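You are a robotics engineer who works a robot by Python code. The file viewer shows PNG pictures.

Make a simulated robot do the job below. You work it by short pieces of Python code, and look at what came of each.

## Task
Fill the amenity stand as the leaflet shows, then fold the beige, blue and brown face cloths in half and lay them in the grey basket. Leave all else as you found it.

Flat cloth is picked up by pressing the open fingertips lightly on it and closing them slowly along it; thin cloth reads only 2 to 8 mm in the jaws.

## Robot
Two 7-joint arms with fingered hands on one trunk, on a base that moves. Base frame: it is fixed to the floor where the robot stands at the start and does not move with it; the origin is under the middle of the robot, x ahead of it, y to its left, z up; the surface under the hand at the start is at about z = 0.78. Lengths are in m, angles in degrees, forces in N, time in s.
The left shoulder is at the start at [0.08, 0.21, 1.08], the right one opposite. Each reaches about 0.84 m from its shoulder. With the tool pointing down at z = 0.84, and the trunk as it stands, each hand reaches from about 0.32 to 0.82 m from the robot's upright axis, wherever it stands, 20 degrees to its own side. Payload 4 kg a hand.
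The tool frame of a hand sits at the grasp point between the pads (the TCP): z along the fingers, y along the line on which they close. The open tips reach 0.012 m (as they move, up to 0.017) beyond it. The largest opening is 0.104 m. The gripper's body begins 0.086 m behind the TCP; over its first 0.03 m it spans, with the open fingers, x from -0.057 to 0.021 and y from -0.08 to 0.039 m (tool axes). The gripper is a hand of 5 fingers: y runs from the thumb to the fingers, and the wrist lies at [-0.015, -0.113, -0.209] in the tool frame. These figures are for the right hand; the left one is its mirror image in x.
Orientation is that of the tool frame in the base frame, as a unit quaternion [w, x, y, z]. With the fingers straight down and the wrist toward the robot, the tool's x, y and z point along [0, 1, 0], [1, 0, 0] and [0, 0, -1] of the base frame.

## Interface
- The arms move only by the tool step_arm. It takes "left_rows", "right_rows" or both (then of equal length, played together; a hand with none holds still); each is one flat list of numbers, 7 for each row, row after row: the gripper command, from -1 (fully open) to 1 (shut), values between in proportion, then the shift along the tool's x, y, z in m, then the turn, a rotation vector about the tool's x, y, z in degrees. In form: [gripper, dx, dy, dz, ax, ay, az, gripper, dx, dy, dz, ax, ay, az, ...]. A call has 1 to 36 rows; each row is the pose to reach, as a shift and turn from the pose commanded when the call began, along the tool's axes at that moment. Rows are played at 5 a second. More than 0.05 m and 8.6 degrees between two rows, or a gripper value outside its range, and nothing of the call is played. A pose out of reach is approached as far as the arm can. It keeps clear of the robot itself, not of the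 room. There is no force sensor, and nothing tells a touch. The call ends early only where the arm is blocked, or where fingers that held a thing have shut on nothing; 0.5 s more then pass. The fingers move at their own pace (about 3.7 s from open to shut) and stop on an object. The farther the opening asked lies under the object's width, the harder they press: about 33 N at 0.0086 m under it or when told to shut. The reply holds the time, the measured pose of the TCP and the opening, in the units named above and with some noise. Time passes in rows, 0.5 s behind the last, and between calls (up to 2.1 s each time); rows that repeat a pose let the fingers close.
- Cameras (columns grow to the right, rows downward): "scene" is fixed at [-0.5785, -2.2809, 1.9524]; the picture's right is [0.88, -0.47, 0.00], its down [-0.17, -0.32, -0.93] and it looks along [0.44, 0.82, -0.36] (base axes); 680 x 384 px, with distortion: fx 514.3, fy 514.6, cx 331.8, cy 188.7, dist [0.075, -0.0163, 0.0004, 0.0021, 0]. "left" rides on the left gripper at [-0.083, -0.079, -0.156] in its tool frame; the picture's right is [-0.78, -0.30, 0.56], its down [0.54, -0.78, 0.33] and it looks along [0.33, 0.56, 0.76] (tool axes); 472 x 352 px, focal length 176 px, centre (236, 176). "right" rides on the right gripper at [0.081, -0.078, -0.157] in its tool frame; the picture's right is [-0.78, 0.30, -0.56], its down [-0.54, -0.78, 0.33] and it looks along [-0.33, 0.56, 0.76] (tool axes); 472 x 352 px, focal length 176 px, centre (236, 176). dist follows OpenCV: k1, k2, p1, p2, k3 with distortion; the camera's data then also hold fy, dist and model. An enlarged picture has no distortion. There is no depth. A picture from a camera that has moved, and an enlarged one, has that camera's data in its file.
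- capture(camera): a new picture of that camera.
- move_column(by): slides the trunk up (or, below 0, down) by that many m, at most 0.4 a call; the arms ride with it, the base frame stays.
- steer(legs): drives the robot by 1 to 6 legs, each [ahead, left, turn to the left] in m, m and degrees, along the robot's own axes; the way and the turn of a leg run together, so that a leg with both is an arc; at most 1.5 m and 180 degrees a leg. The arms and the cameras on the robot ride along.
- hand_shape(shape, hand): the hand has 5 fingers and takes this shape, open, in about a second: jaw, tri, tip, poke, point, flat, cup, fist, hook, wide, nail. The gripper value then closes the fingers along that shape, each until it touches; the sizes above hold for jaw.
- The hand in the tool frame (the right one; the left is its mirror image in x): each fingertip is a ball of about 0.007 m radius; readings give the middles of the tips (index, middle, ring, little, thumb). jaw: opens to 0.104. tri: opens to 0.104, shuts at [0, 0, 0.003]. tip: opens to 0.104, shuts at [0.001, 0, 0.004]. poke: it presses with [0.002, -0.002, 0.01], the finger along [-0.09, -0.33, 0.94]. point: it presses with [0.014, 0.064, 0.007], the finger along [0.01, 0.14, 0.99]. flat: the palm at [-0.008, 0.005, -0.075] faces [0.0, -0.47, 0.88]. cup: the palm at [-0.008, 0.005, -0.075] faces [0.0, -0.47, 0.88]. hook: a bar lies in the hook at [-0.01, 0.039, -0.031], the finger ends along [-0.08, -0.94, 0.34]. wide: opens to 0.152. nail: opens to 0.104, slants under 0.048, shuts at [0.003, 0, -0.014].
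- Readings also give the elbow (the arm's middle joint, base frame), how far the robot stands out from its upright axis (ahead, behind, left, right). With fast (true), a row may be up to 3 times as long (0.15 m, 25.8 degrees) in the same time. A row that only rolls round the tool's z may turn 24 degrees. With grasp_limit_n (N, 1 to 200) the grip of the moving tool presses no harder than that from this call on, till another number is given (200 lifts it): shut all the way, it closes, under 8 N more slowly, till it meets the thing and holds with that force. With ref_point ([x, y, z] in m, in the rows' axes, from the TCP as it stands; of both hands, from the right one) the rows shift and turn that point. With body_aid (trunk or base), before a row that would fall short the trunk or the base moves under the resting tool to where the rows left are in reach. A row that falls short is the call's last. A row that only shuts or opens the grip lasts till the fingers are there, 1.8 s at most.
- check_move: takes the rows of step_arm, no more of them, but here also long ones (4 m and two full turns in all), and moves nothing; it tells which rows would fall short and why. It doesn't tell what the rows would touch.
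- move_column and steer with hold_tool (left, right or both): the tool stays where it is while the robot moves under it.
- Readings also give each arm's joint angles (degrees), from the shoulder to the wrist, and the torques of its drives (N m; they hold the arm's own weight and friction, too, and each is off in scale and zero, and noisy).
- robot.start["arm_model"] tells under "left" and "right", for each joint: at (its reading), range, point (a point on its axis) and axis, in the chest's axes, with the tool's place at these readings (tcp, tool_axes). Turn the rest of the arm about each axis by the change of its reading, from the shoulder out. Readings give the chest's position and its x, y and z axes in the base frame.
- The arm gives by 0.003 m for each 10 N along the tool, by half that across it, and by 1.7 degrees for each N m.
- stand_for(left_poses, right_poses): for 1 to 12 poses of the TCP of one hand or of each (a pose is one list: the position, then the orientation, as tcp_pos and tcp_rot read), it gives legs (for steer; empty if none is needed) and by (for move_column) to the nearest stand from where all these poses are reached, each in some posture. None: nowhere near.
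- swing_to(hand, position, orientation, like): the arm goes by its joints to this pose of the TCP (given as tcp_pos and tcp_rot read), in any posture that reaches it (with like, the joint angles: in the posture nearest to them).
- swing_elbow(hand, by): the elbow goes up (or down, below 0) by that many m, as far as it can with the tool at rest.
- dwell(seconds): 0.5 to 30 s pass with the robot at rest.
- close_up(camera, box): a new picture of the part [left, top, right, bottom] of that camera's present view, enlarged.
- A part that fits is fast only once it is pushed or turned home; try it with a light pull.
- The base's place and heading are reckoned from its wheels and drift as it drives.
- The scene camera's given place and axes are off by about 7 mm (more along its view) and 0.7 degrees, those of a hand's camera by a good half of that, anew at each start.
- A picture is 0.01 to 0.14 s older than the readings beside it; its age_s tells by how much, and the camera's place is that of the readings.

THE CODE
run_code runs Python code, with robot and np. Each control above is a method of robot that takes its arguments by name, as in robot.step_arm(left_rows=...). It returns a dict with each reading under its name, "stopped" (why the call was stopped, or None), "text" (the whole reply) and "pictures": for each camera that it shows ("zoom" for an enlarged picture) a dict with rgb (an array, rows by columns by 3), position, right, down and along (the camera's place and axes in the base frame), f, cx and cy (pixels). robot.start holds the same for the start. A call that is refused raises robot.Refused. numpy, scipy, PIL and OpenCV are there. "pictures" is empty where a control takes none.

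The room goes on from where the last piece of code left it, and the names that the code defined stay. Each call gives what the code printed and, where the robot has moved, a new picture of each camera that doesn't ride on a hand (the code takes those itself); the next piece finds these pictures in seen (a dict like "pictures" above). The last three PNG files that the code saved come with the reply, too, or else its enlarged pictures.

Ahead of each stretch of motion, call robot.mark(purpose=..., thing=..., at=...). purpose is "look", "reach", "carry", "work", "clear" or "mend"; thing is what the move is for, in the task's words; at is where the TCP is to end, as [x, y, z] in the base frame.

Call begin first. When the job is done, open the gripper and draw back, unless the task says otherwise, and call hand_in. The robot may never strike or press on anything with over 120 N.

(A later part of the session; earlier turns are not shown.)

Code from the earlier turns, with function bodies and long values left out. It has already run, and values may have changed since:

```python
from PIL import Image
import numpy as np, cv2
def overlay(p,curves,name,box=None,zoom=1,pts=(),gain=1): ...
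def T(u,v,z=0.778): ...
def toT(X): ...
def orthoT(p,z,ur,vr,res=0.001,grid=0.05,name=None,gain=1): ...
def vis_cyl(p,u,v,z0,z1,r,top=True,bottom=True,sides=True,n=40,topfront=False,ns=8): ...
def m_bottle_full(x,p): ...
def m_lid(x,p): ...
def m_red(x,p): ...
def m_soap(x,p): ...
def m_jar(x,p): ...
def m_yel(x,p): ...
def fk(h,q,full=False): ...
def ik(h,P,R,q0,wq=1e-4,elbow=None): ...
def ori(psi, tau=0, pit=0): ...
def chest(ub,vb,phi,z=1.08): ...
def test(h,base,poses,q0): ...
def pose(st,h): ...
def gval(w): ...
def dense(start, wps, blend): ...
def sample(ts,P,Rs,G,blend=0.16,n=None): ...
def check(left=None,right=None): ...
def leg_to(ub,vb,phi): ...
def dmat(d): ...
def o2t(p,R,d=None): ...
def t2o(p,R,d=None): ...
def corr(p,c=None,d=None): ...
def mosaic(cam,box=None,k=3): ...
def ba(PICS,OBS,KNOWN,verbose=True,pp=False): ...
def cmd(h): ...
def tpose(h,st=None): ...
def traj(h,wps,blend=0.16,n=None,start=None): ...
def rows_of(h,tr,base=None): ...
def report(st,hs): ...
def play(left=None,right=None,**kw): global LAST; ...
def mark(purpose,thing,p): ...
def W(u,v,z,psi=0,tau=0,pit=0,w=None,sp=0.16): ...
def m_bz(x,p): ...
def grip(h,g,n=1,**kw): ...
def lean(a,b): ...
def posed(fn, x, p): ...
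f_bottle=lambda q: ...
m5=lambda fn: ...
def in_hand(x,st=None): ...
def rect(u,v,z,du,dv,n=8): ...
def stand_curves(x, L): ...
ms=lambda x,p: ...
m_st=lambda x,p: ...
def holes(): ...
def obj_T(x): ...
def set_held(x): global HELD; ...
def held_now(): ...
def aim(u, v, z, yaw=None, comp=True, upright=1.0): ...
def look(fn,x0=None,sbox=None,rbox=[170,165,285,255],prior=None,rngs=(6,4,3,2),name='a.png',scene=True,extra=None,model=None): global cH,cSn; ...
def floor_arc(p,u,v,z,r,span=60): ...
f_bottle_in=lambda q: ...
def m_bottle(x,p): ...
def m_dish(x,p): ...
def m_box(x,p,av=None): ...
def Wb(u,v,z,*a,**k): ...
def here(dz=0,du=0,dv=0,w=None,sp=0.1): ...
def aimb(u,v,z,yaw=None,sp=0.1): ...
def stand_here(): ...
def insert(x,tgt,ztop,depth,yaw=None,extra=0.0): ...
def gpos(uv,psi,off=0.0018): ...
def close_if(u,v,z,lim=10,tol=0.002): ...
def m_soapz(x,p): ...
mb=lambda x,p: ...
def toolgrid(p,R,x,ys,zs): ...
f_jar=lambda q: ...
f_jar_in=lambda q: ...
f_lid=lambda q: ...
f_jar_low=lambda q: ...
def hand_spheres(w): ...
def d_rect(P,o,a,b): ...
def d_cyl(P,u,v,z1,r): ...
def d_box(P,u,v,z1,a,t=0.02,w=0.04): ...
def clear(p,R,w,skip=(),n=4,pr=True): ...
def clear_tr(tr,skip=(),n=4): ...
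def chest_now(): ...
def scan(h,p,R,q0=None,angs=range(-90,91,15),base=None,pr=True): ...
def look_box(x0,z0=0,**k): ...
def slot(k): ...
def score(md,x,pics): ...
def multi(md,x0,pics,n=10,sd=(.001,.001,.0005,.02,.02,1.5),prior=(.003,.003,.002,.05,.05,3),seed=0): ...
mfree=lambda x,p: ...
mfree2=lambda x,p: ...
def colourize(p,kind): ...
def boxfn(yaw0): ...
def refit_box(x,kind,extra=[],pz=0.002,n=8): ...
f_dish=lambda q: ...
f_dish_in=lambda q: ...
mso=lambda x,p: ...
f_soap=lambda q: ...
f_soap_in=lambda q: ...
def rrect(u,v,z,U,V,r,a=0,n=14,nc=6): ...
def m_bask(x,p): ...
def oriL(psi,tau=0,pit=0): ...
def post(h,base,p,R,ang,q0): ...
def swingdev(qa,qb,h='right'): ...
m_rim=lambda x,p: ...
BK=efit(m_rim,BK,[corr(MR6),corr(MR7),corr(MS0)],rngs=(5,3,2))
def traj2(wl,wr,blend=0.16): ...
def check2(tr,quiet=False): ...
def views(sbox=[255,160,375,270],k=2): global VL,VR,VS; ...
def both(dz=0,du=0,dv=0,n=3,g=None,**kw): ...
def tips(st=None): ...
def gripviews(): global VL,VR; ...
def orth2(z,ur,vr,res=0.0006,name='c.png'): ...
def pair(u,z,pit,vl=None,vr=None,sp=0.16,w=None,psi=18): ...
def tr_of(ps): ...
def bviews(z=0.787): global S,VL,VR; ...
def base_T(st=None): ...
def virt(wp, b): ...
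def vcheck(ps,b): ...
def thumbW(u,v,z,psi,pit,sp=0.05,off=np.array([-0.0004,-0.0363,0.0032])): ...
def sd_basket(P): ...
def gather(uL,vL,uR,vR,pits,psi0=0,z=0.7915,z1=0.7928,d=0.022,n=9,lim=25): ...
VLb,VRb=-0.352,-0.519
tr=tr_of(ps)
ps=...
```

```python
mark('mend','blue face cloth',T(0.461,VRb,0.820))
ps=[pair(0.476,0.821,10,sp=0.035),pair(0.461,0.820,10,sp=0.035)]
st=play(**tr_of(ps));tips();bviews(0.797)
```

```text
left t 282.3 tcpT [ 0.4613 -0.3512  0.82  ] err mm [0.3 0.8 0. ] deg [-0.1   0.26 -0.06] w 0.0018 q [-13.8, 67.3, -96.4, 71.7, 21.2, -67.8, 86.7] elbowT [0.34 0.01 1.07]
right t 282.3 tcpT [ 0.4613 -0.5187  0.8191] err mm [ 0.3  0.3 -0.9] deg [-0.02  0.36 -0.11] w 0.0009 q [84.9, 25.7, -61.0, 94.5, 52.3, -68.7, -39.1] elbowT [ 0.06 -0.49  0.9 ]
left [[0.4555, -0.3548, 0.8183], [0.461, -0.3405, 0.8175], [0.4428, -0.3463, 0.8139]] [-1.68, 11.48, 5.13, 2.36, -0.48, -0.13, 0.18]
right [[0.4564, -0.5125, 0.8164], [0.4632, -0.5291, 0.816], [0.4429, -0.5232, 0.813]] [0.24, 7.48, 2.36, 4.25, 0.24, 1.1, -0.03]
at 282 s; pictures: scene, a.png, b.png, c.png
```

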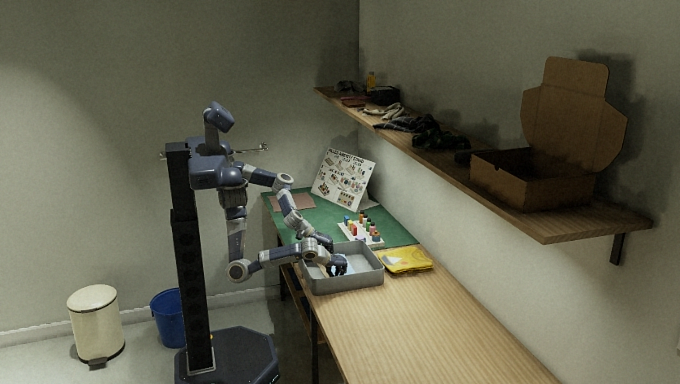

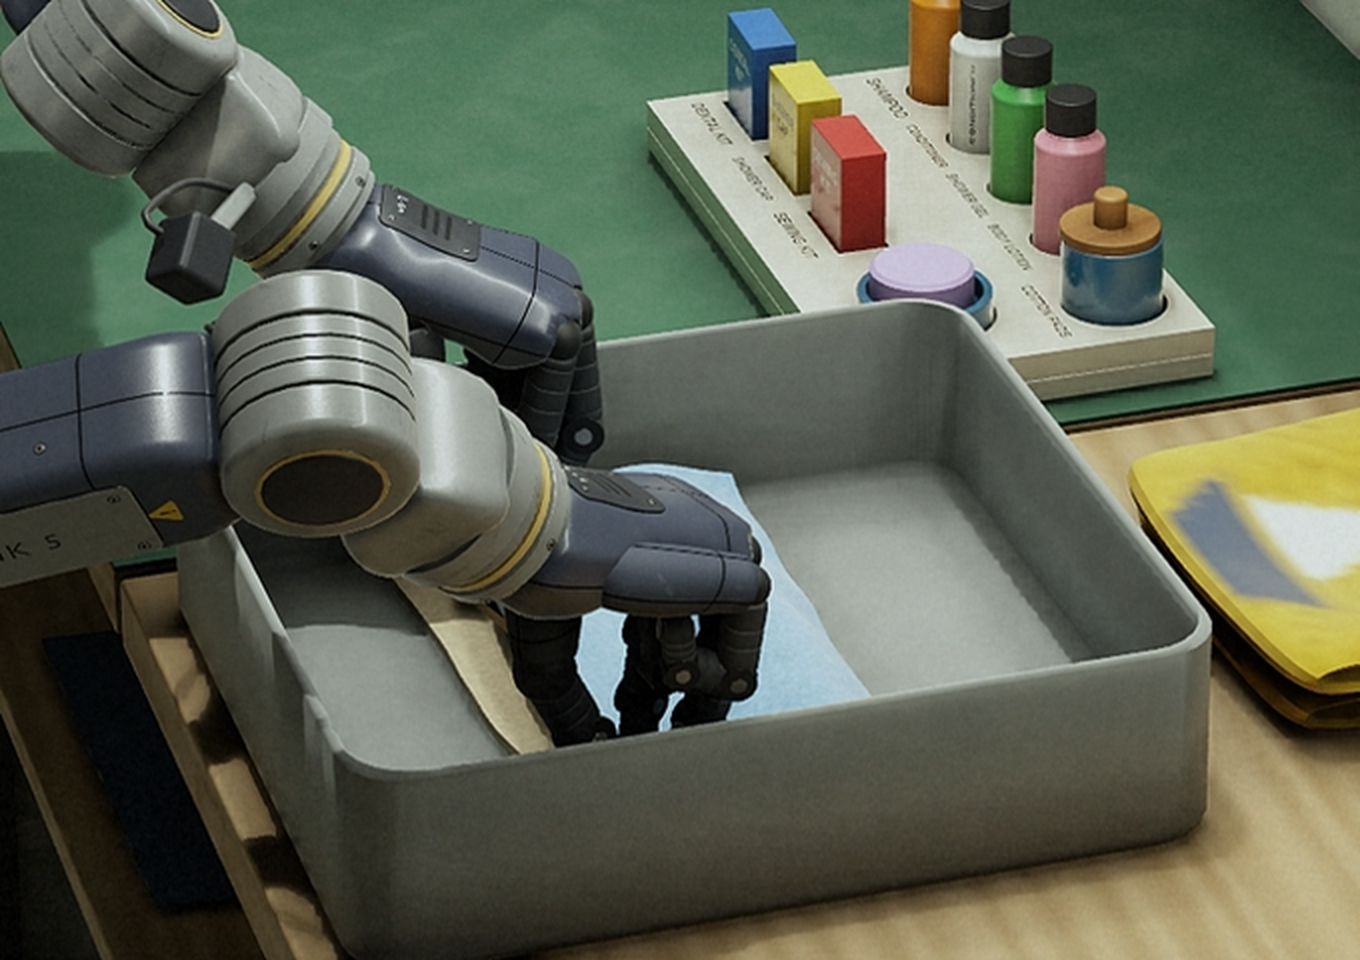

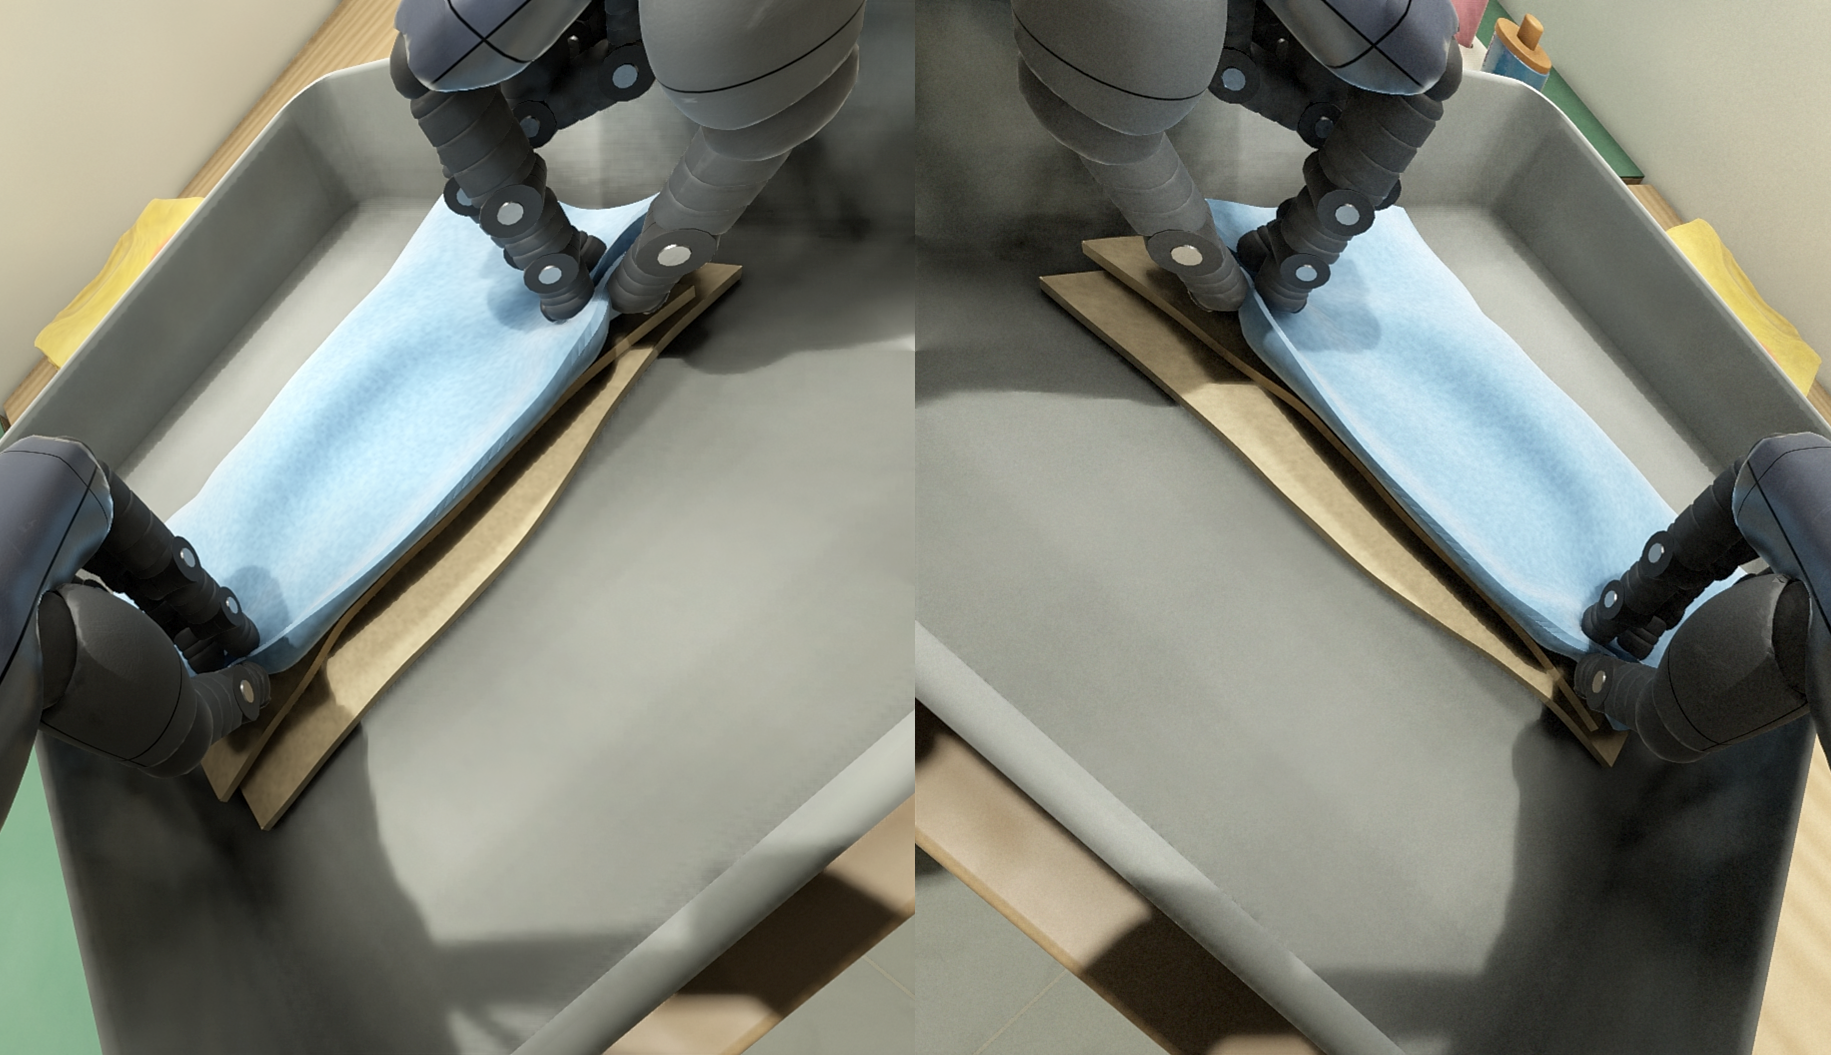

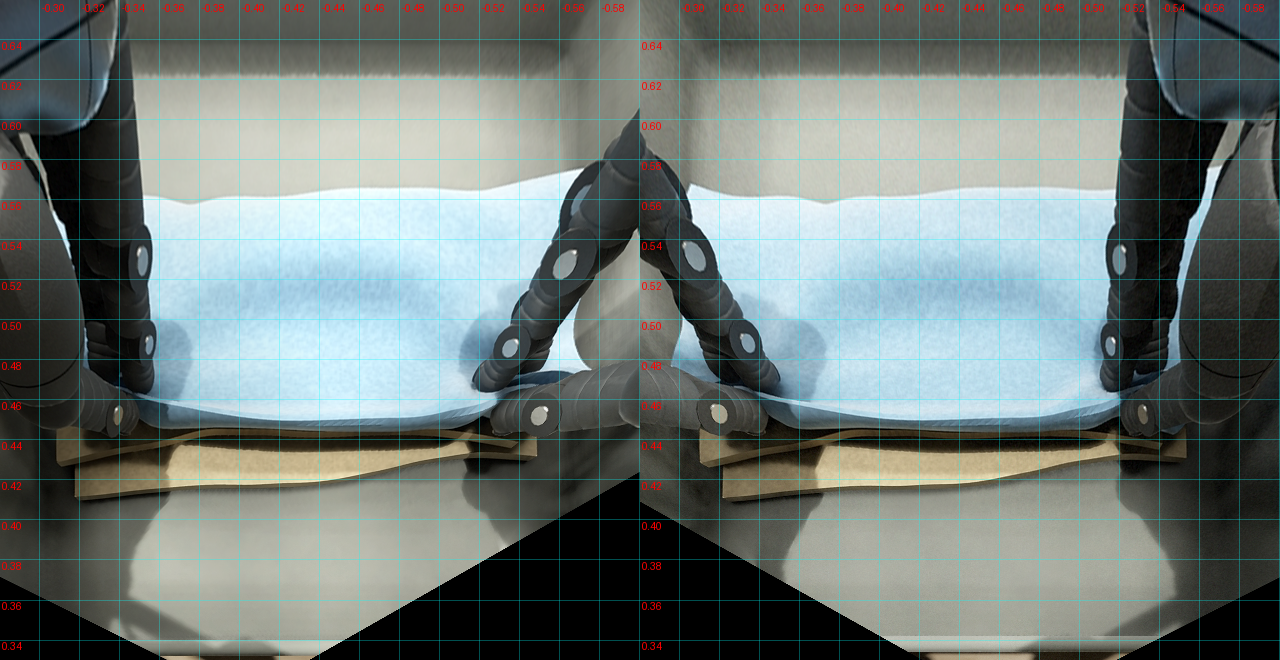

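```python
def stereo(pa,pb,ur,vr,zs,res=0.001,win=13):
    best=None
    def g(p,z):
        im=np.array(orthoT(p,z,ur,vr,res=res/2,grid=0)).astype(np.float32).mean(2);im=np.log(im+10)
        return cv2.GaussianBlur(im,(0,0),1.0)-cv2.GaussianBlur(im,(0,0),5)
    C=[]
    for z in zs:
        a,b=g(pa,z),g(pb,z);f=lambda x:cv2.GaussianBlur(x,(0,0),win/2)
        C.append(f(a*b)/np.sqrt(f(a*a)*f(b*b)+1e-12))
    C=np.array(C);return np.array(zs)[C.argmax(0)],C.max(0)
A=corr(mosaic('left',box=[190,50,440,290],k=5));B=corr(mosaic('right',box=[30,50,280,290],k=5))
ur,vr=(0.39,0.61),(-0.58,-0.29)
Z,Cc=stereo(A,B,ur,vr,np.arange(0.78,0.84,0.001))
def zimg(Z,Cc,ur,vr,res=0.0005,lo=0.78,hi=0.84,th=0.35):
    im=cv2.applyColorMap(np.clip((Z-lo)/(hi-lo)*255,0,255).astype(np.uint8),cv2.COLORMAP_JET)[...,::-1].copy();im[Cc<th]=60;return im
Image.fromarray(zimg(Z,Cc,ur,vr)).resize((1160,880)).save('a.png')
for u in np.arange(0.58,0.41,-0.01):
    r=int((ur[1]-u)/0.0005);print('%.2f'%u,[('%.3f'%np.median(Z[r-3:r+4,c-10:c+10]) if Cc[r,c]>0.35 else '  -  ') for c in [int((vr[1]-v)/0.0005) for v in(-0.37,-0.40,-0.43,-0.46,-0.49)]])
S=corr(mosaic('scene',box=[325,245,365,280],k=6));overlay(S,[],'b.png',box=[150,20,560,380],zoom=3,gain=1.2);
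```

```text
0.58 ['0.819', '0.788', '0.817', '0.792', '0.791']
0.57 ['0.795', '0.794', '0.823', '0.798', '0.796']
0.56 ['0.799', '0.799', '0.806', '0.804', '0.801']
0.55 ['0.801', '0.804', '0.810', '0.809', '0.810']
0.54 ['0.807', '0.810', '0.812', '0.814', '0.818']
0.53 ['0.818', '0.815', '0.817', '0.818', '0.824']
0.52 ['0.826', '0.817', '0.819', '0.818', '0.829']
0.51 ['0.832', '0.817', '0.818', '0.818', '0.817']
0.50 ['0.809', '0.813', '0.811', '0.812', '0.814']
0.49 ['0.807', '0.804', '0.804', '0.804', '0.810']
0.48 ['0.803', '0.803', '0.803', '0.803', '0.804']
0.47 ['0.804', '0.804', '0.803', '0.803', '0.803']
0.46 ['0.806', '0.805', '0.796', '0.796', '0.804']
0.45 ['0.792', '0.780', '0.807', '0.780', '0.782']
0.44 ['0.787', '0.788', '0.781', '0.783', '0.783']
0.43 ['0.787', '0.800', '0.780', '0.784', '0.782']
0.42 ['0.782', '0.780', '0.780', '0.780', '0.782']
at 282 s; pictures: a.png, b.png
```

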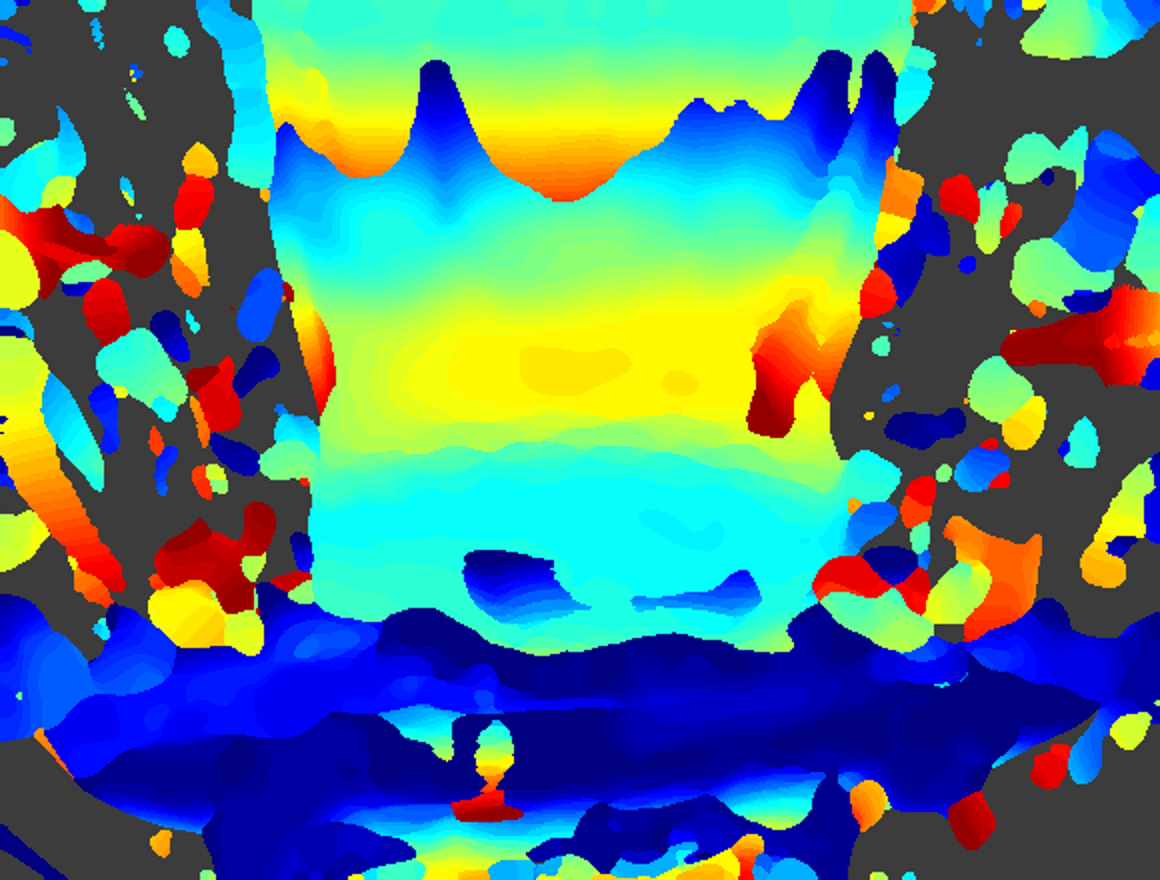

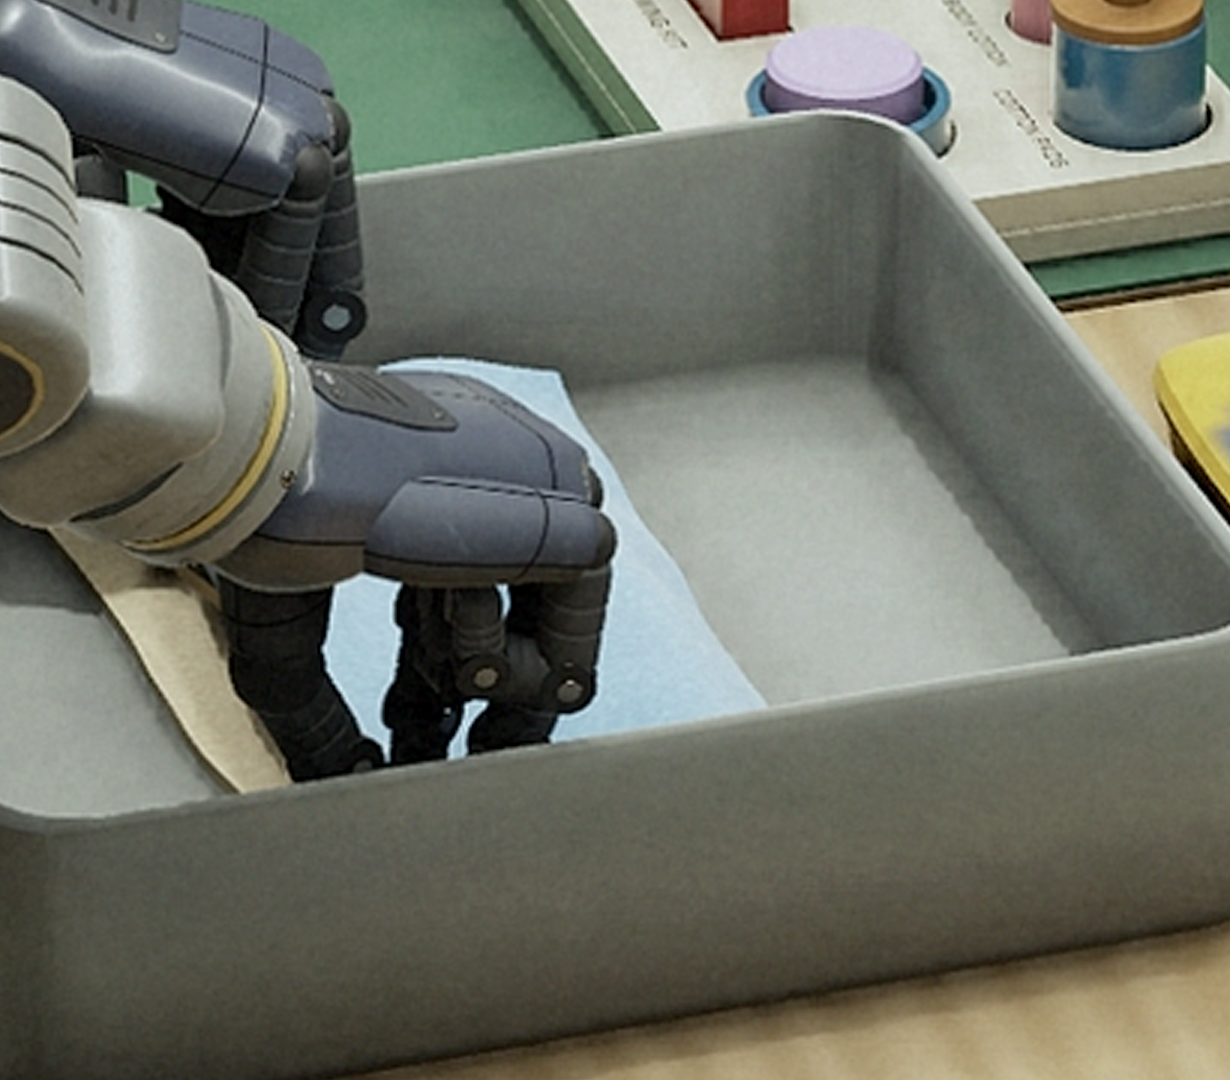

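```python
mark('mend','beige face cloth',T(0.441,VRb,0.807))
tr=traj2([W(0.468,VLb-0.003,0.8075,-18,0,14,sp=0.03)],[W(0.468,VRb,0.8075,18,0,14,sp=0.03)])
for h in('left','right'):
    p,R,_=tr[h][-1];q=toT(p)
    clear(T(q[0]-0.03,q[1] if h=='right' else 2*-0.4365-q[1],q[2]),ori(18,0,14),0.025)
st=play(**tr);tips()
```

```text
[(8.1, 'basket', 'little0'), (9.8, 'mat', 'thumb0'), (291.1, 'stand', 'index1'), (327.7, 'dish', 'index1')]
[(7.1, 'basket', 'little0'), (9.8, 'mat', 'thumb0'), (291.9, 'stand', 'index1'), (328.5, 'dish', 'index1')]
left t 284.1 tcpT [ 0.4655 -0.3536  0.8108] err mm [-2.5  1.4  3.3] deg [0.15 0.04 0.27] w 0.002 q [-14.3, 65.4, -98.0, 70.2, 15.4, -66.0, 90.2] elbowT [0.33 0.01 1.06]
right t 284.1 tcpT [ 0.4661 -0.518   0.8098] err mm [-1.9  1.   2.3] deg [0.17 0.04 0.17] w 0.0014 q [86.3, 22.6, -60.7, 92.5, 54.2, -64.7, -44.6] elbowT [ 0.05 -0.47  0.9 ]
left [[0.4598, -0.3572, 0.8088], [0.464, -0.343, 0.8089], [0.447, -0.3483, 0.8029]] [-1.02, 9.06, 3.64, 0.33, -0.52, 0.05, 0.24]
right [[0.4613, -0.5117, 0.8069], [0.4681, -0.5283, 0.8067], [0.4473, -0.5222, 0.8034]] [-0.71, 6.13, 1.45, 2.81, 0.03, 1.37, -0.18]
at 284 s; pictures: scene
```

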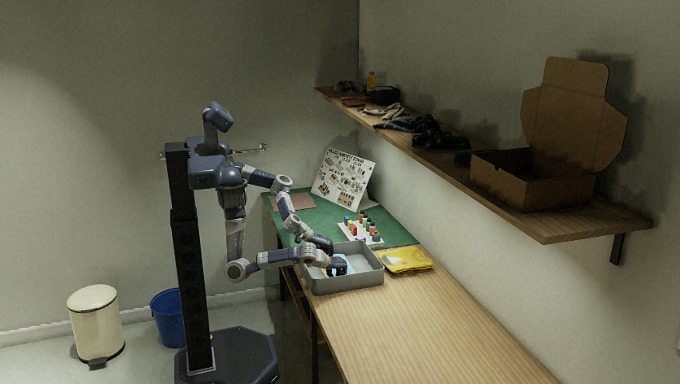

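```python
tr=traj2([W(0.462,VLb-0.003,0.8098,-18,0,14,sp=0.03),W(0.434,VLb-0.003,0.8098,-18,0,12,sp=0.03)],[W(0.463,VRb,0.809,18,0,14,sp=0.03),W(0.441,VRb,0.809,18,0,12,sp=0.03)])
st=play(**tr);tips();bviews(0.790)
```

```text
left t 286.6 tcpT [ 0.4362 -0.3539  0.8122] err mm [2.2 1.1 2.4] deg [-0.42  0.36  0.  ] w 0.0018 q [-14.9, 65.1, -98.1, 74.9, 16.0, -71.3, 91.5] elbowT [0.33 0.   1.06]
right t 286.6 tcpT [ 0.4423 -0.5183  0.8102] err mm [1.3 0.7 1.2] deg [-0.35 -0.2   0.15] w 0.0014 q [91.6, 18.7, -61.3, 97.2, 51.6, -69.9, -46.4] elbowT [ 0.04 -0.45  0.89]
left [[0.4305, -0.3575, 0.8103], [0.4355, -0.3431, 0.8094], [0.4176, -0.3499, 0.8047]] [-2.42, 7.9, 3.77, 3.21, 0.37, 0.07, 0.22]
right [[0.4375, -0.5121, 0.8073], [0.4443, -0.5287, 0.8072], [0.4234, -0.5226, 0.8043]] [1.37, 4.39, 0.91, 3.5, -0.2, 0.01, -0.14]
at 287 s; pictures: scene, a.png, b.png, c.png
```

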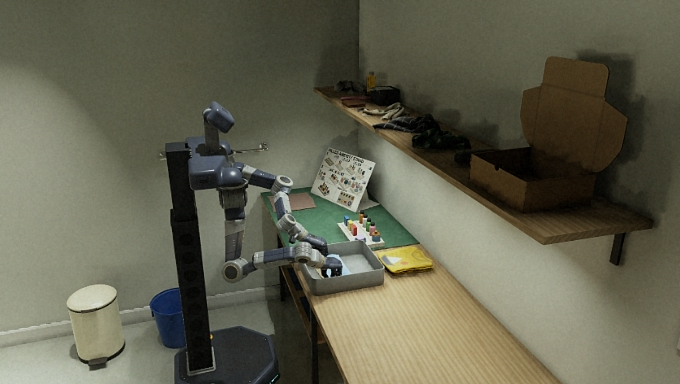

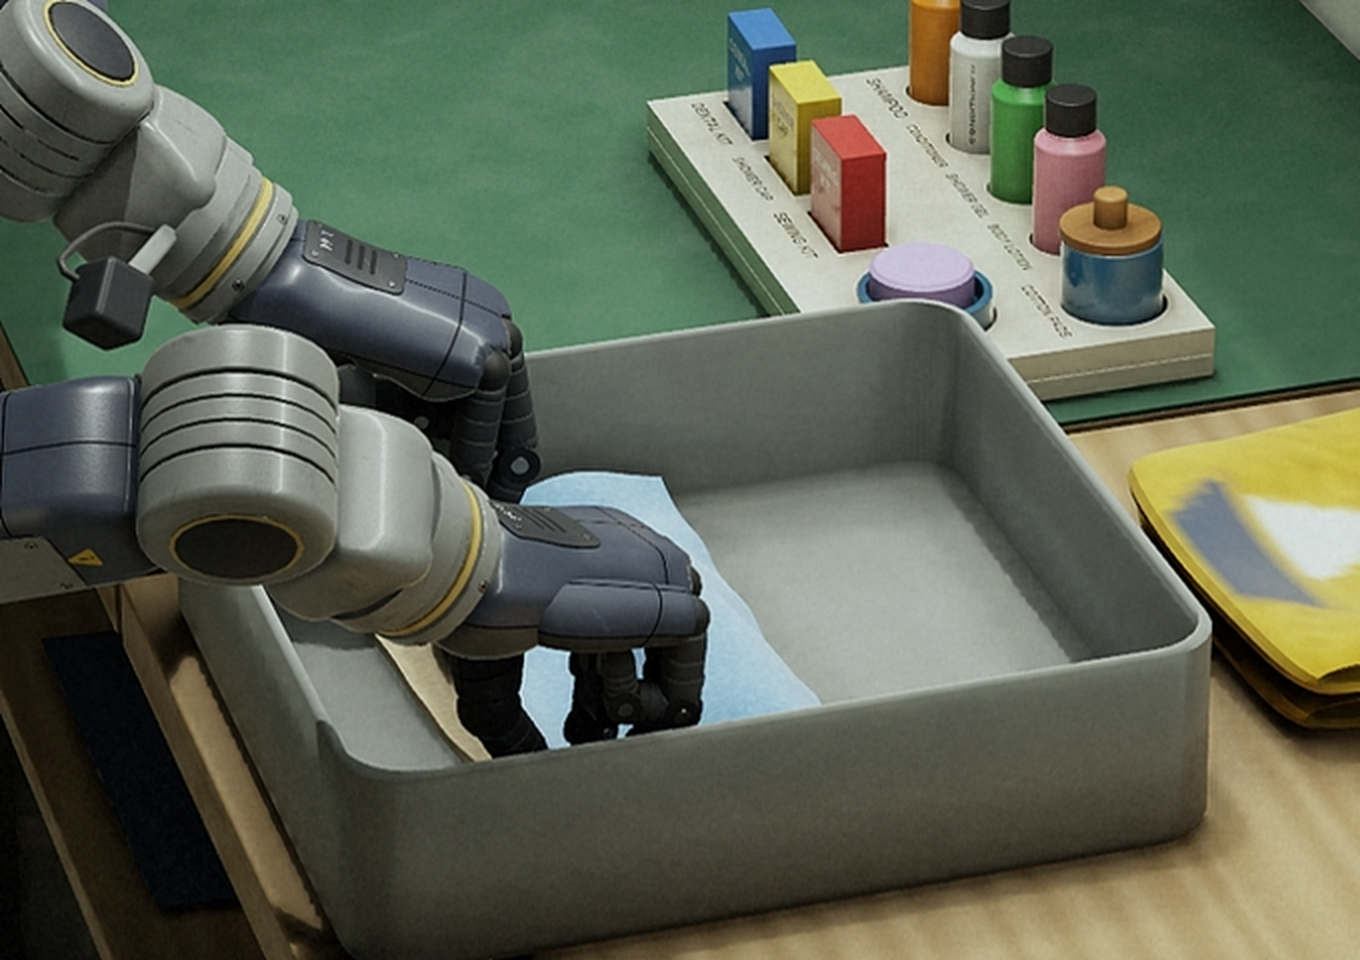

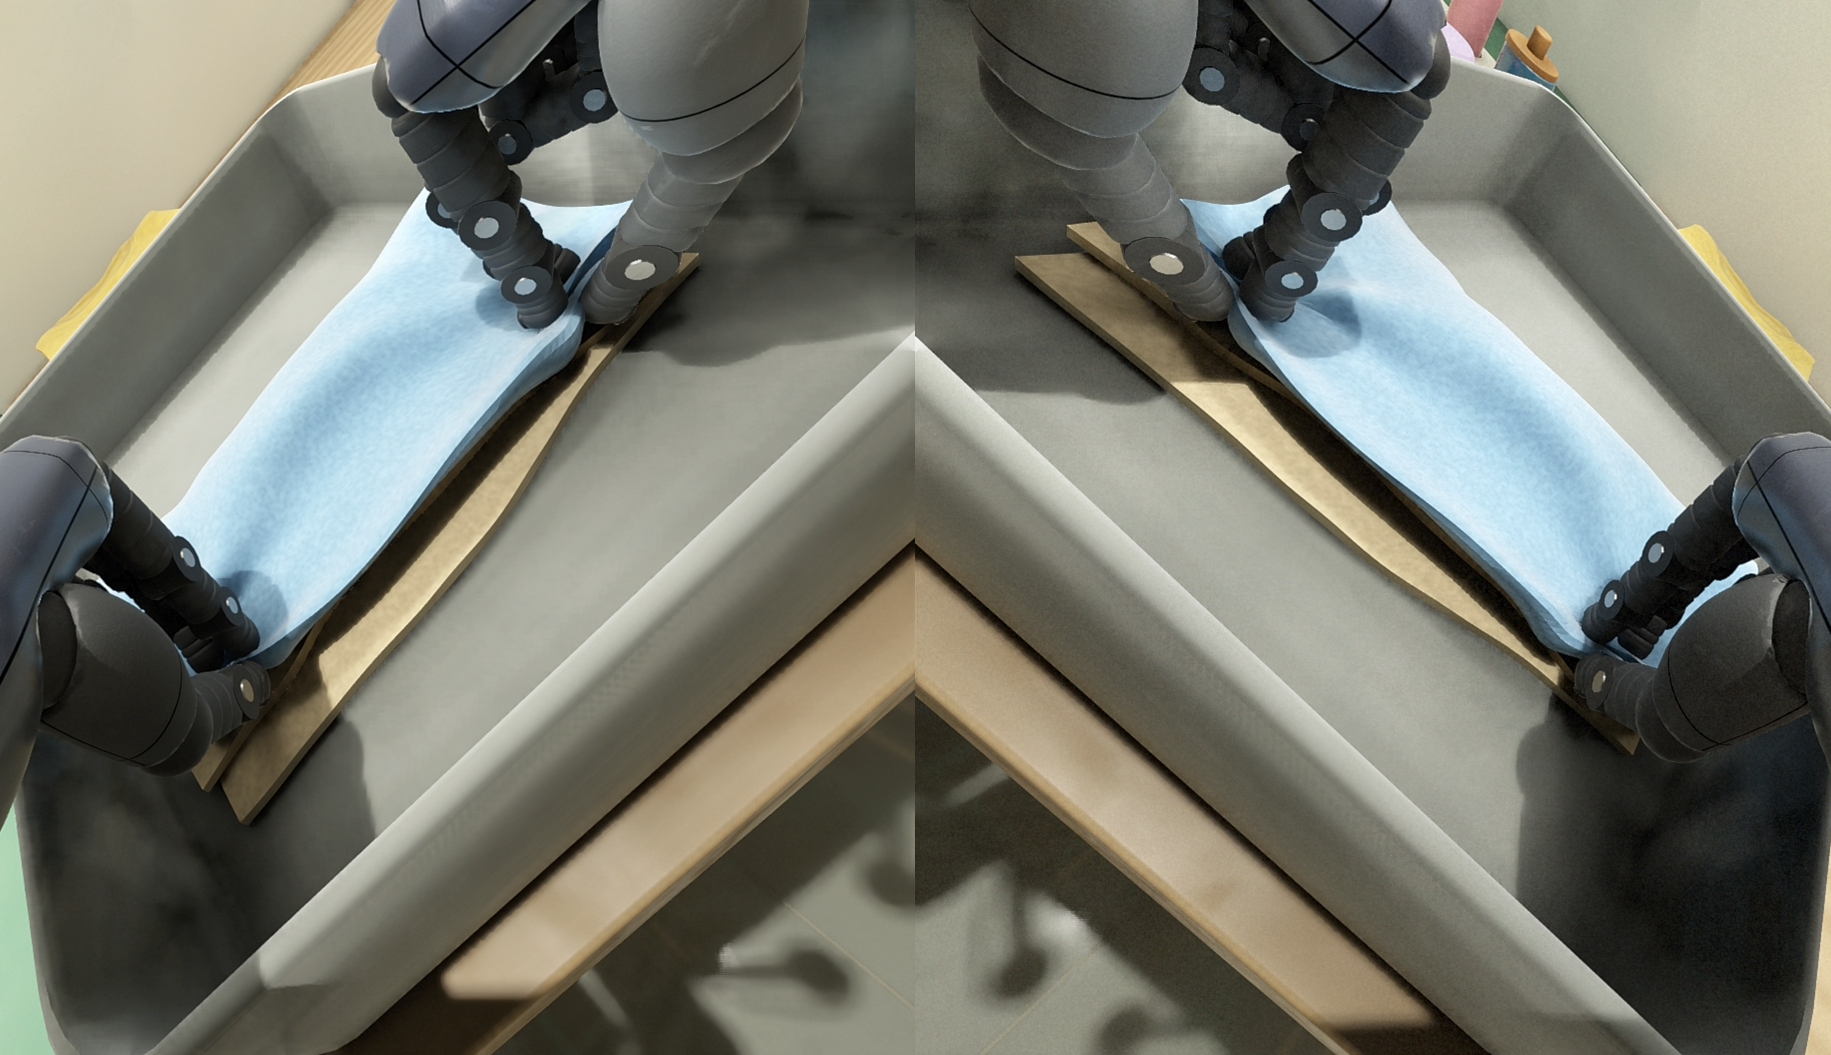

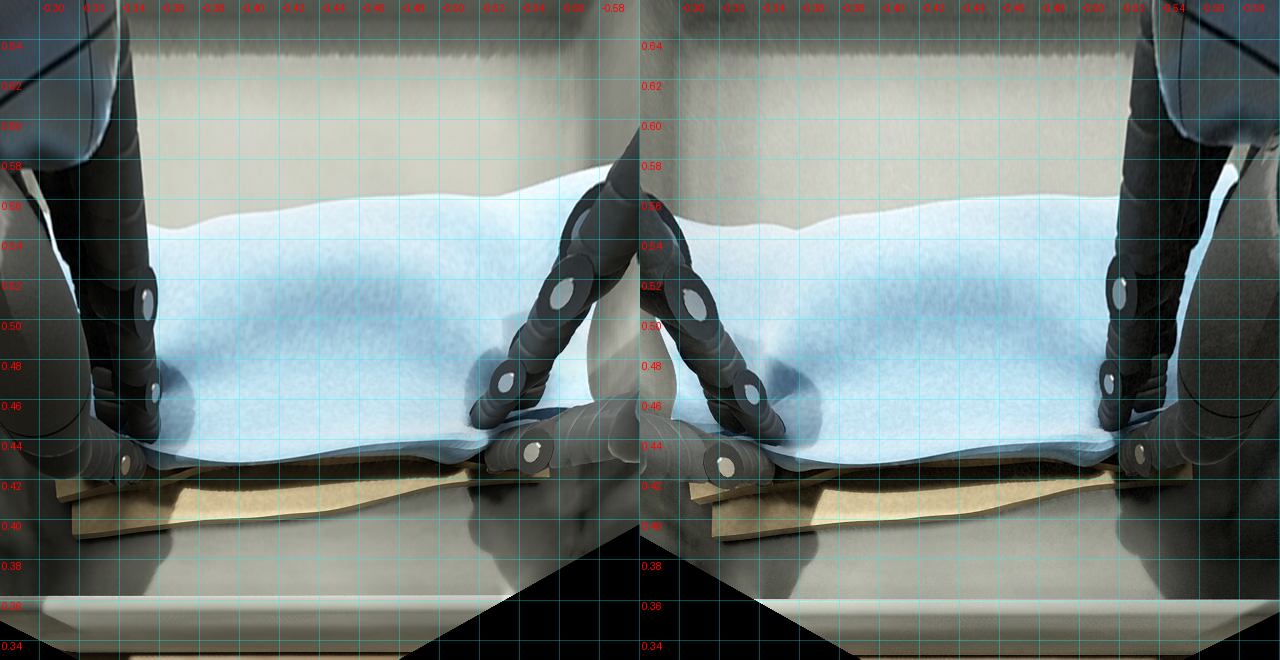

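```python
for u in(0.42,0.41,0.40):
    for pit in(0,4,8):
        print(u,pit,end=' ');clear(T(u,VRb,0.81),ori(18,0,pit),0.027,n=2)
print(st['left_fingertips'],st['right_fingertips'])
A=corr(mosaic('left',box=[190,50,440,290],k=5));B=corr(mosaic('right',box=[30,50,280,290],k=5))
ur,vr=(0.37,0.59),(-0.58,-0.29)
Z,Cc=stereo(A,B,ur,vr,np.arange(0.78,0.84,0.001))
for u in np.arange(0.56,0.39,-0.01):
    r=int((ur[1]-u)/0.0005);print('%.2f'%u,[('%.3f'%np.median(Z[r-3:r+4,c-10:c+10]) if Cc[r,c]>0.35 else '  -  ') for c in [int((vr[1]-v)/0.0005) for v in(-0.37,-0.40,-0.43,-0.46,-0.49)]])
S=corr(mosaic('scene',box=[295,235,385,295],k=6));overlay(S,[m_rim(BK)] if False else [],'b.png',zoom=2,gain=1.2);
```

```text
0.42 0 [(10.5, 'basket', 'little0'), (17.0, 'mat', 'index0')]
0.42 4 [(9.5, 'basket', 'little0'), (15.5, 'mat', 'thumb0')]
0.42 8 [(8.5, 'basket', 'little0'), (14.1, 'mat', 'thumb0')]
0.41 0 [(10.5, 'basket', 'little0'), (17.0, 'mat', 'index0')]
0.41 4 [(9.5, 'basket', 'little0'), (15.5, 'mat', 'thumb0')]
0.41 8 [(7.1, 'basket', 'thumb2'), (14.1, 'mat', 'thumb0')]
0.4 0 [(5.4, 'basket', 'thumb1'), (17.0, 'mat', 'index0')]
0.4 4 [(1.2, 'basket', 'thumb1'), (15.5, 'mat', 'thumb0')]
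0.4 8 [(-2.4, 'basket', 'thumb1'), (14.1, 'mat', 'thumb0')]
[[-0.0052, -0.0046, 0.0009], [0.0101, -0.0045, 0.0019], [0.025, -0.0036, -0.0649], [0.0374, -0.0046, -0.0702], [-0.0019, -0.0201, 0.0032]] [[0.0074, -0.0032, 0.0022], [-0.0105, -0.0019, 0.0027], [-0.0248, -0.0056, -0.0658], [-0.0369, -0.0062, -0.0706], [0.0017, -0.0201, 0.0016]]
0.56 ['0.824', '0.822', '0.822', '0.822', '0.822']
0.55 ['0.832', '0.797', '0.827', '0.800', '0.827']
0.54 ['0.835', '0.802', '0.831', '0.804', '0.832']
0.53 ['0.804', '0.805', '0.811', '0.808', '0.837']
0.52 ['0.807', '0.809', '0.813', '0.814', '0.820']
0.51 ['0.812', '0.814', '0.817', '0.819', '0.825']
0.50 ['  -  ', '0.819', '0.821', '0.822', '0.828']
0.49 ['  -  ', '0.821', '0.823', '0.823', '0.832']
0.48 ['  -  ', '0.820', '0.821', '0.818', '0.817']
0.47 ['0.813', '0.814', '0.809', '0.807', '0.812']
0.46 ['0.815', '0.808', '0.804', '0.803', '0.805']
0.45 ['0.811', '0.804', '0.785', '0.786', '0.783']
0.44 ['0.804', '0.785', '0.795', '0.795', '0.800']
0.43 ['0.783', '0.799', '0.802', '0.780', '0.780']
0.42 ['0.787', '0.814', '0.780', '0.780', '0.780']
0.41 ['0.788', '0.826', '0.810', '0.780', '0.780']
0.40 ['0.780', '0.815', '0.780', '0.780', '0.784']
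0.39 ['0.783', '0.823', '0.785', '0.794', '0.782']
at 287 s; pictures: b.png
```

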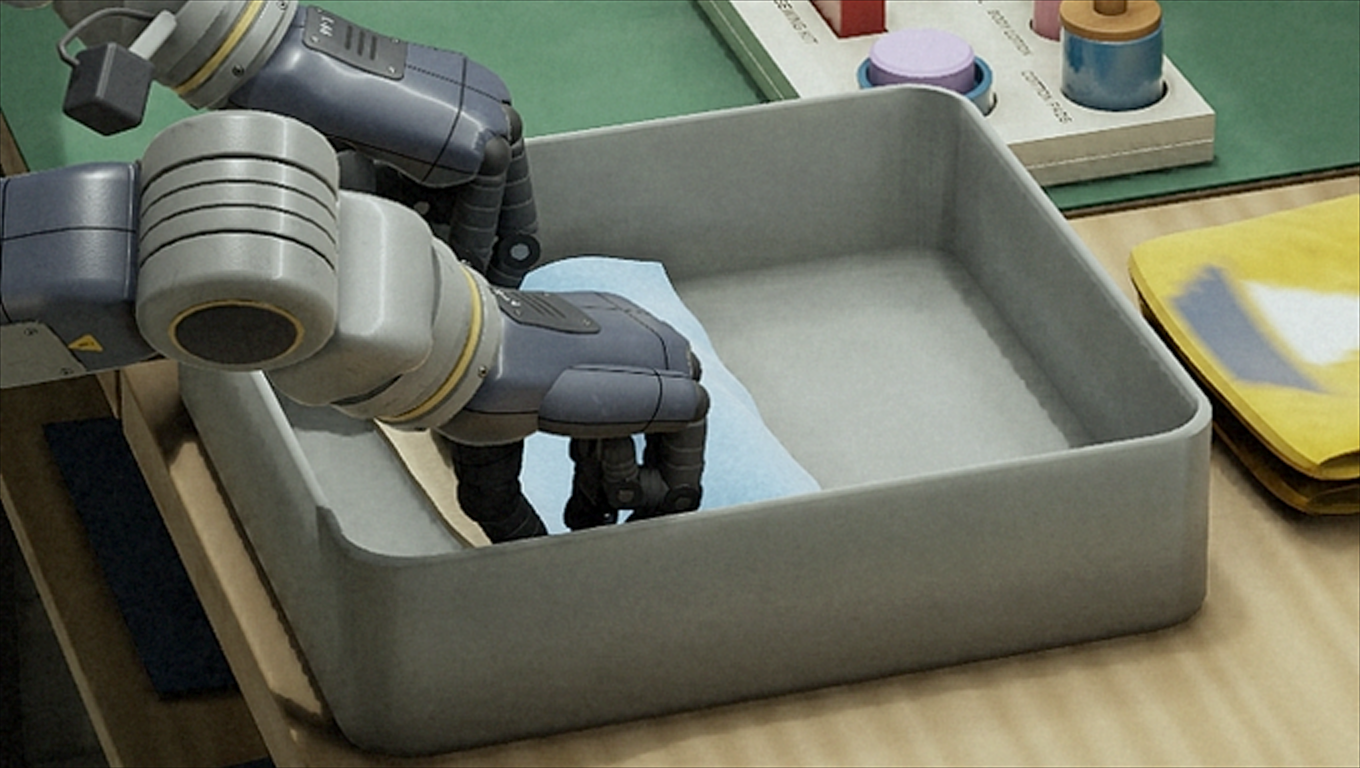

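```python
mark('mend','blue face cloth',T(0.56,VRb,0.945))
ps=[pair(0.446,0.835,10,sp=0.07),pair(0.48,0.878,8,sp=0.09),pair(0.512,0.915,7,sp=0.09),pair(0.56,0.945,7,sp=0.09)]
st=play(**tr_of(ps));tips();bviews(0.793)
```

```text
left t 289.9 tcpT [ 0.5603 -0.3514  0.9449] err mm [ 0.3  0.6 -0.1] deg [-0.2   0.06  0.2 ] w 0.0018 q [-14.0, 81.8, -84.6, 58.2, 42.0, -65.8, 62.0] elbowT [0.36 0.   1.14]
right t 289.9 tcpT [ 0.5605 -0.5185  0.9443] err mm [ 0.5  0.5 -0.7] deg [-0.24  0.18 -0.04] w 0.0013 q [60.2, 54.9, -51.2, 82.6, 59.0, -73.6, -18.1] elbowT [ 0.17 -0.58  1.  ]
left [[0.5545, -0.355, 0.9434], [0.5593, -0.3398, 0.9432], [0.5412, -0.3471, 0.9392]] [-0.52, 14.11, 4.83, 1.59, -0.68, 0.33, 0.23]
right [[0.5554, -0.5124, 0.9417], [0.5622, -0.529, 0.9414], [0.5406, -0.5233, 0.9388]] [0.3, 13.25, 4.16, 2.94, -0.08, 1.27, 0.0]
at 291 s; pictures: scene, a.png, b.png, c.png
```

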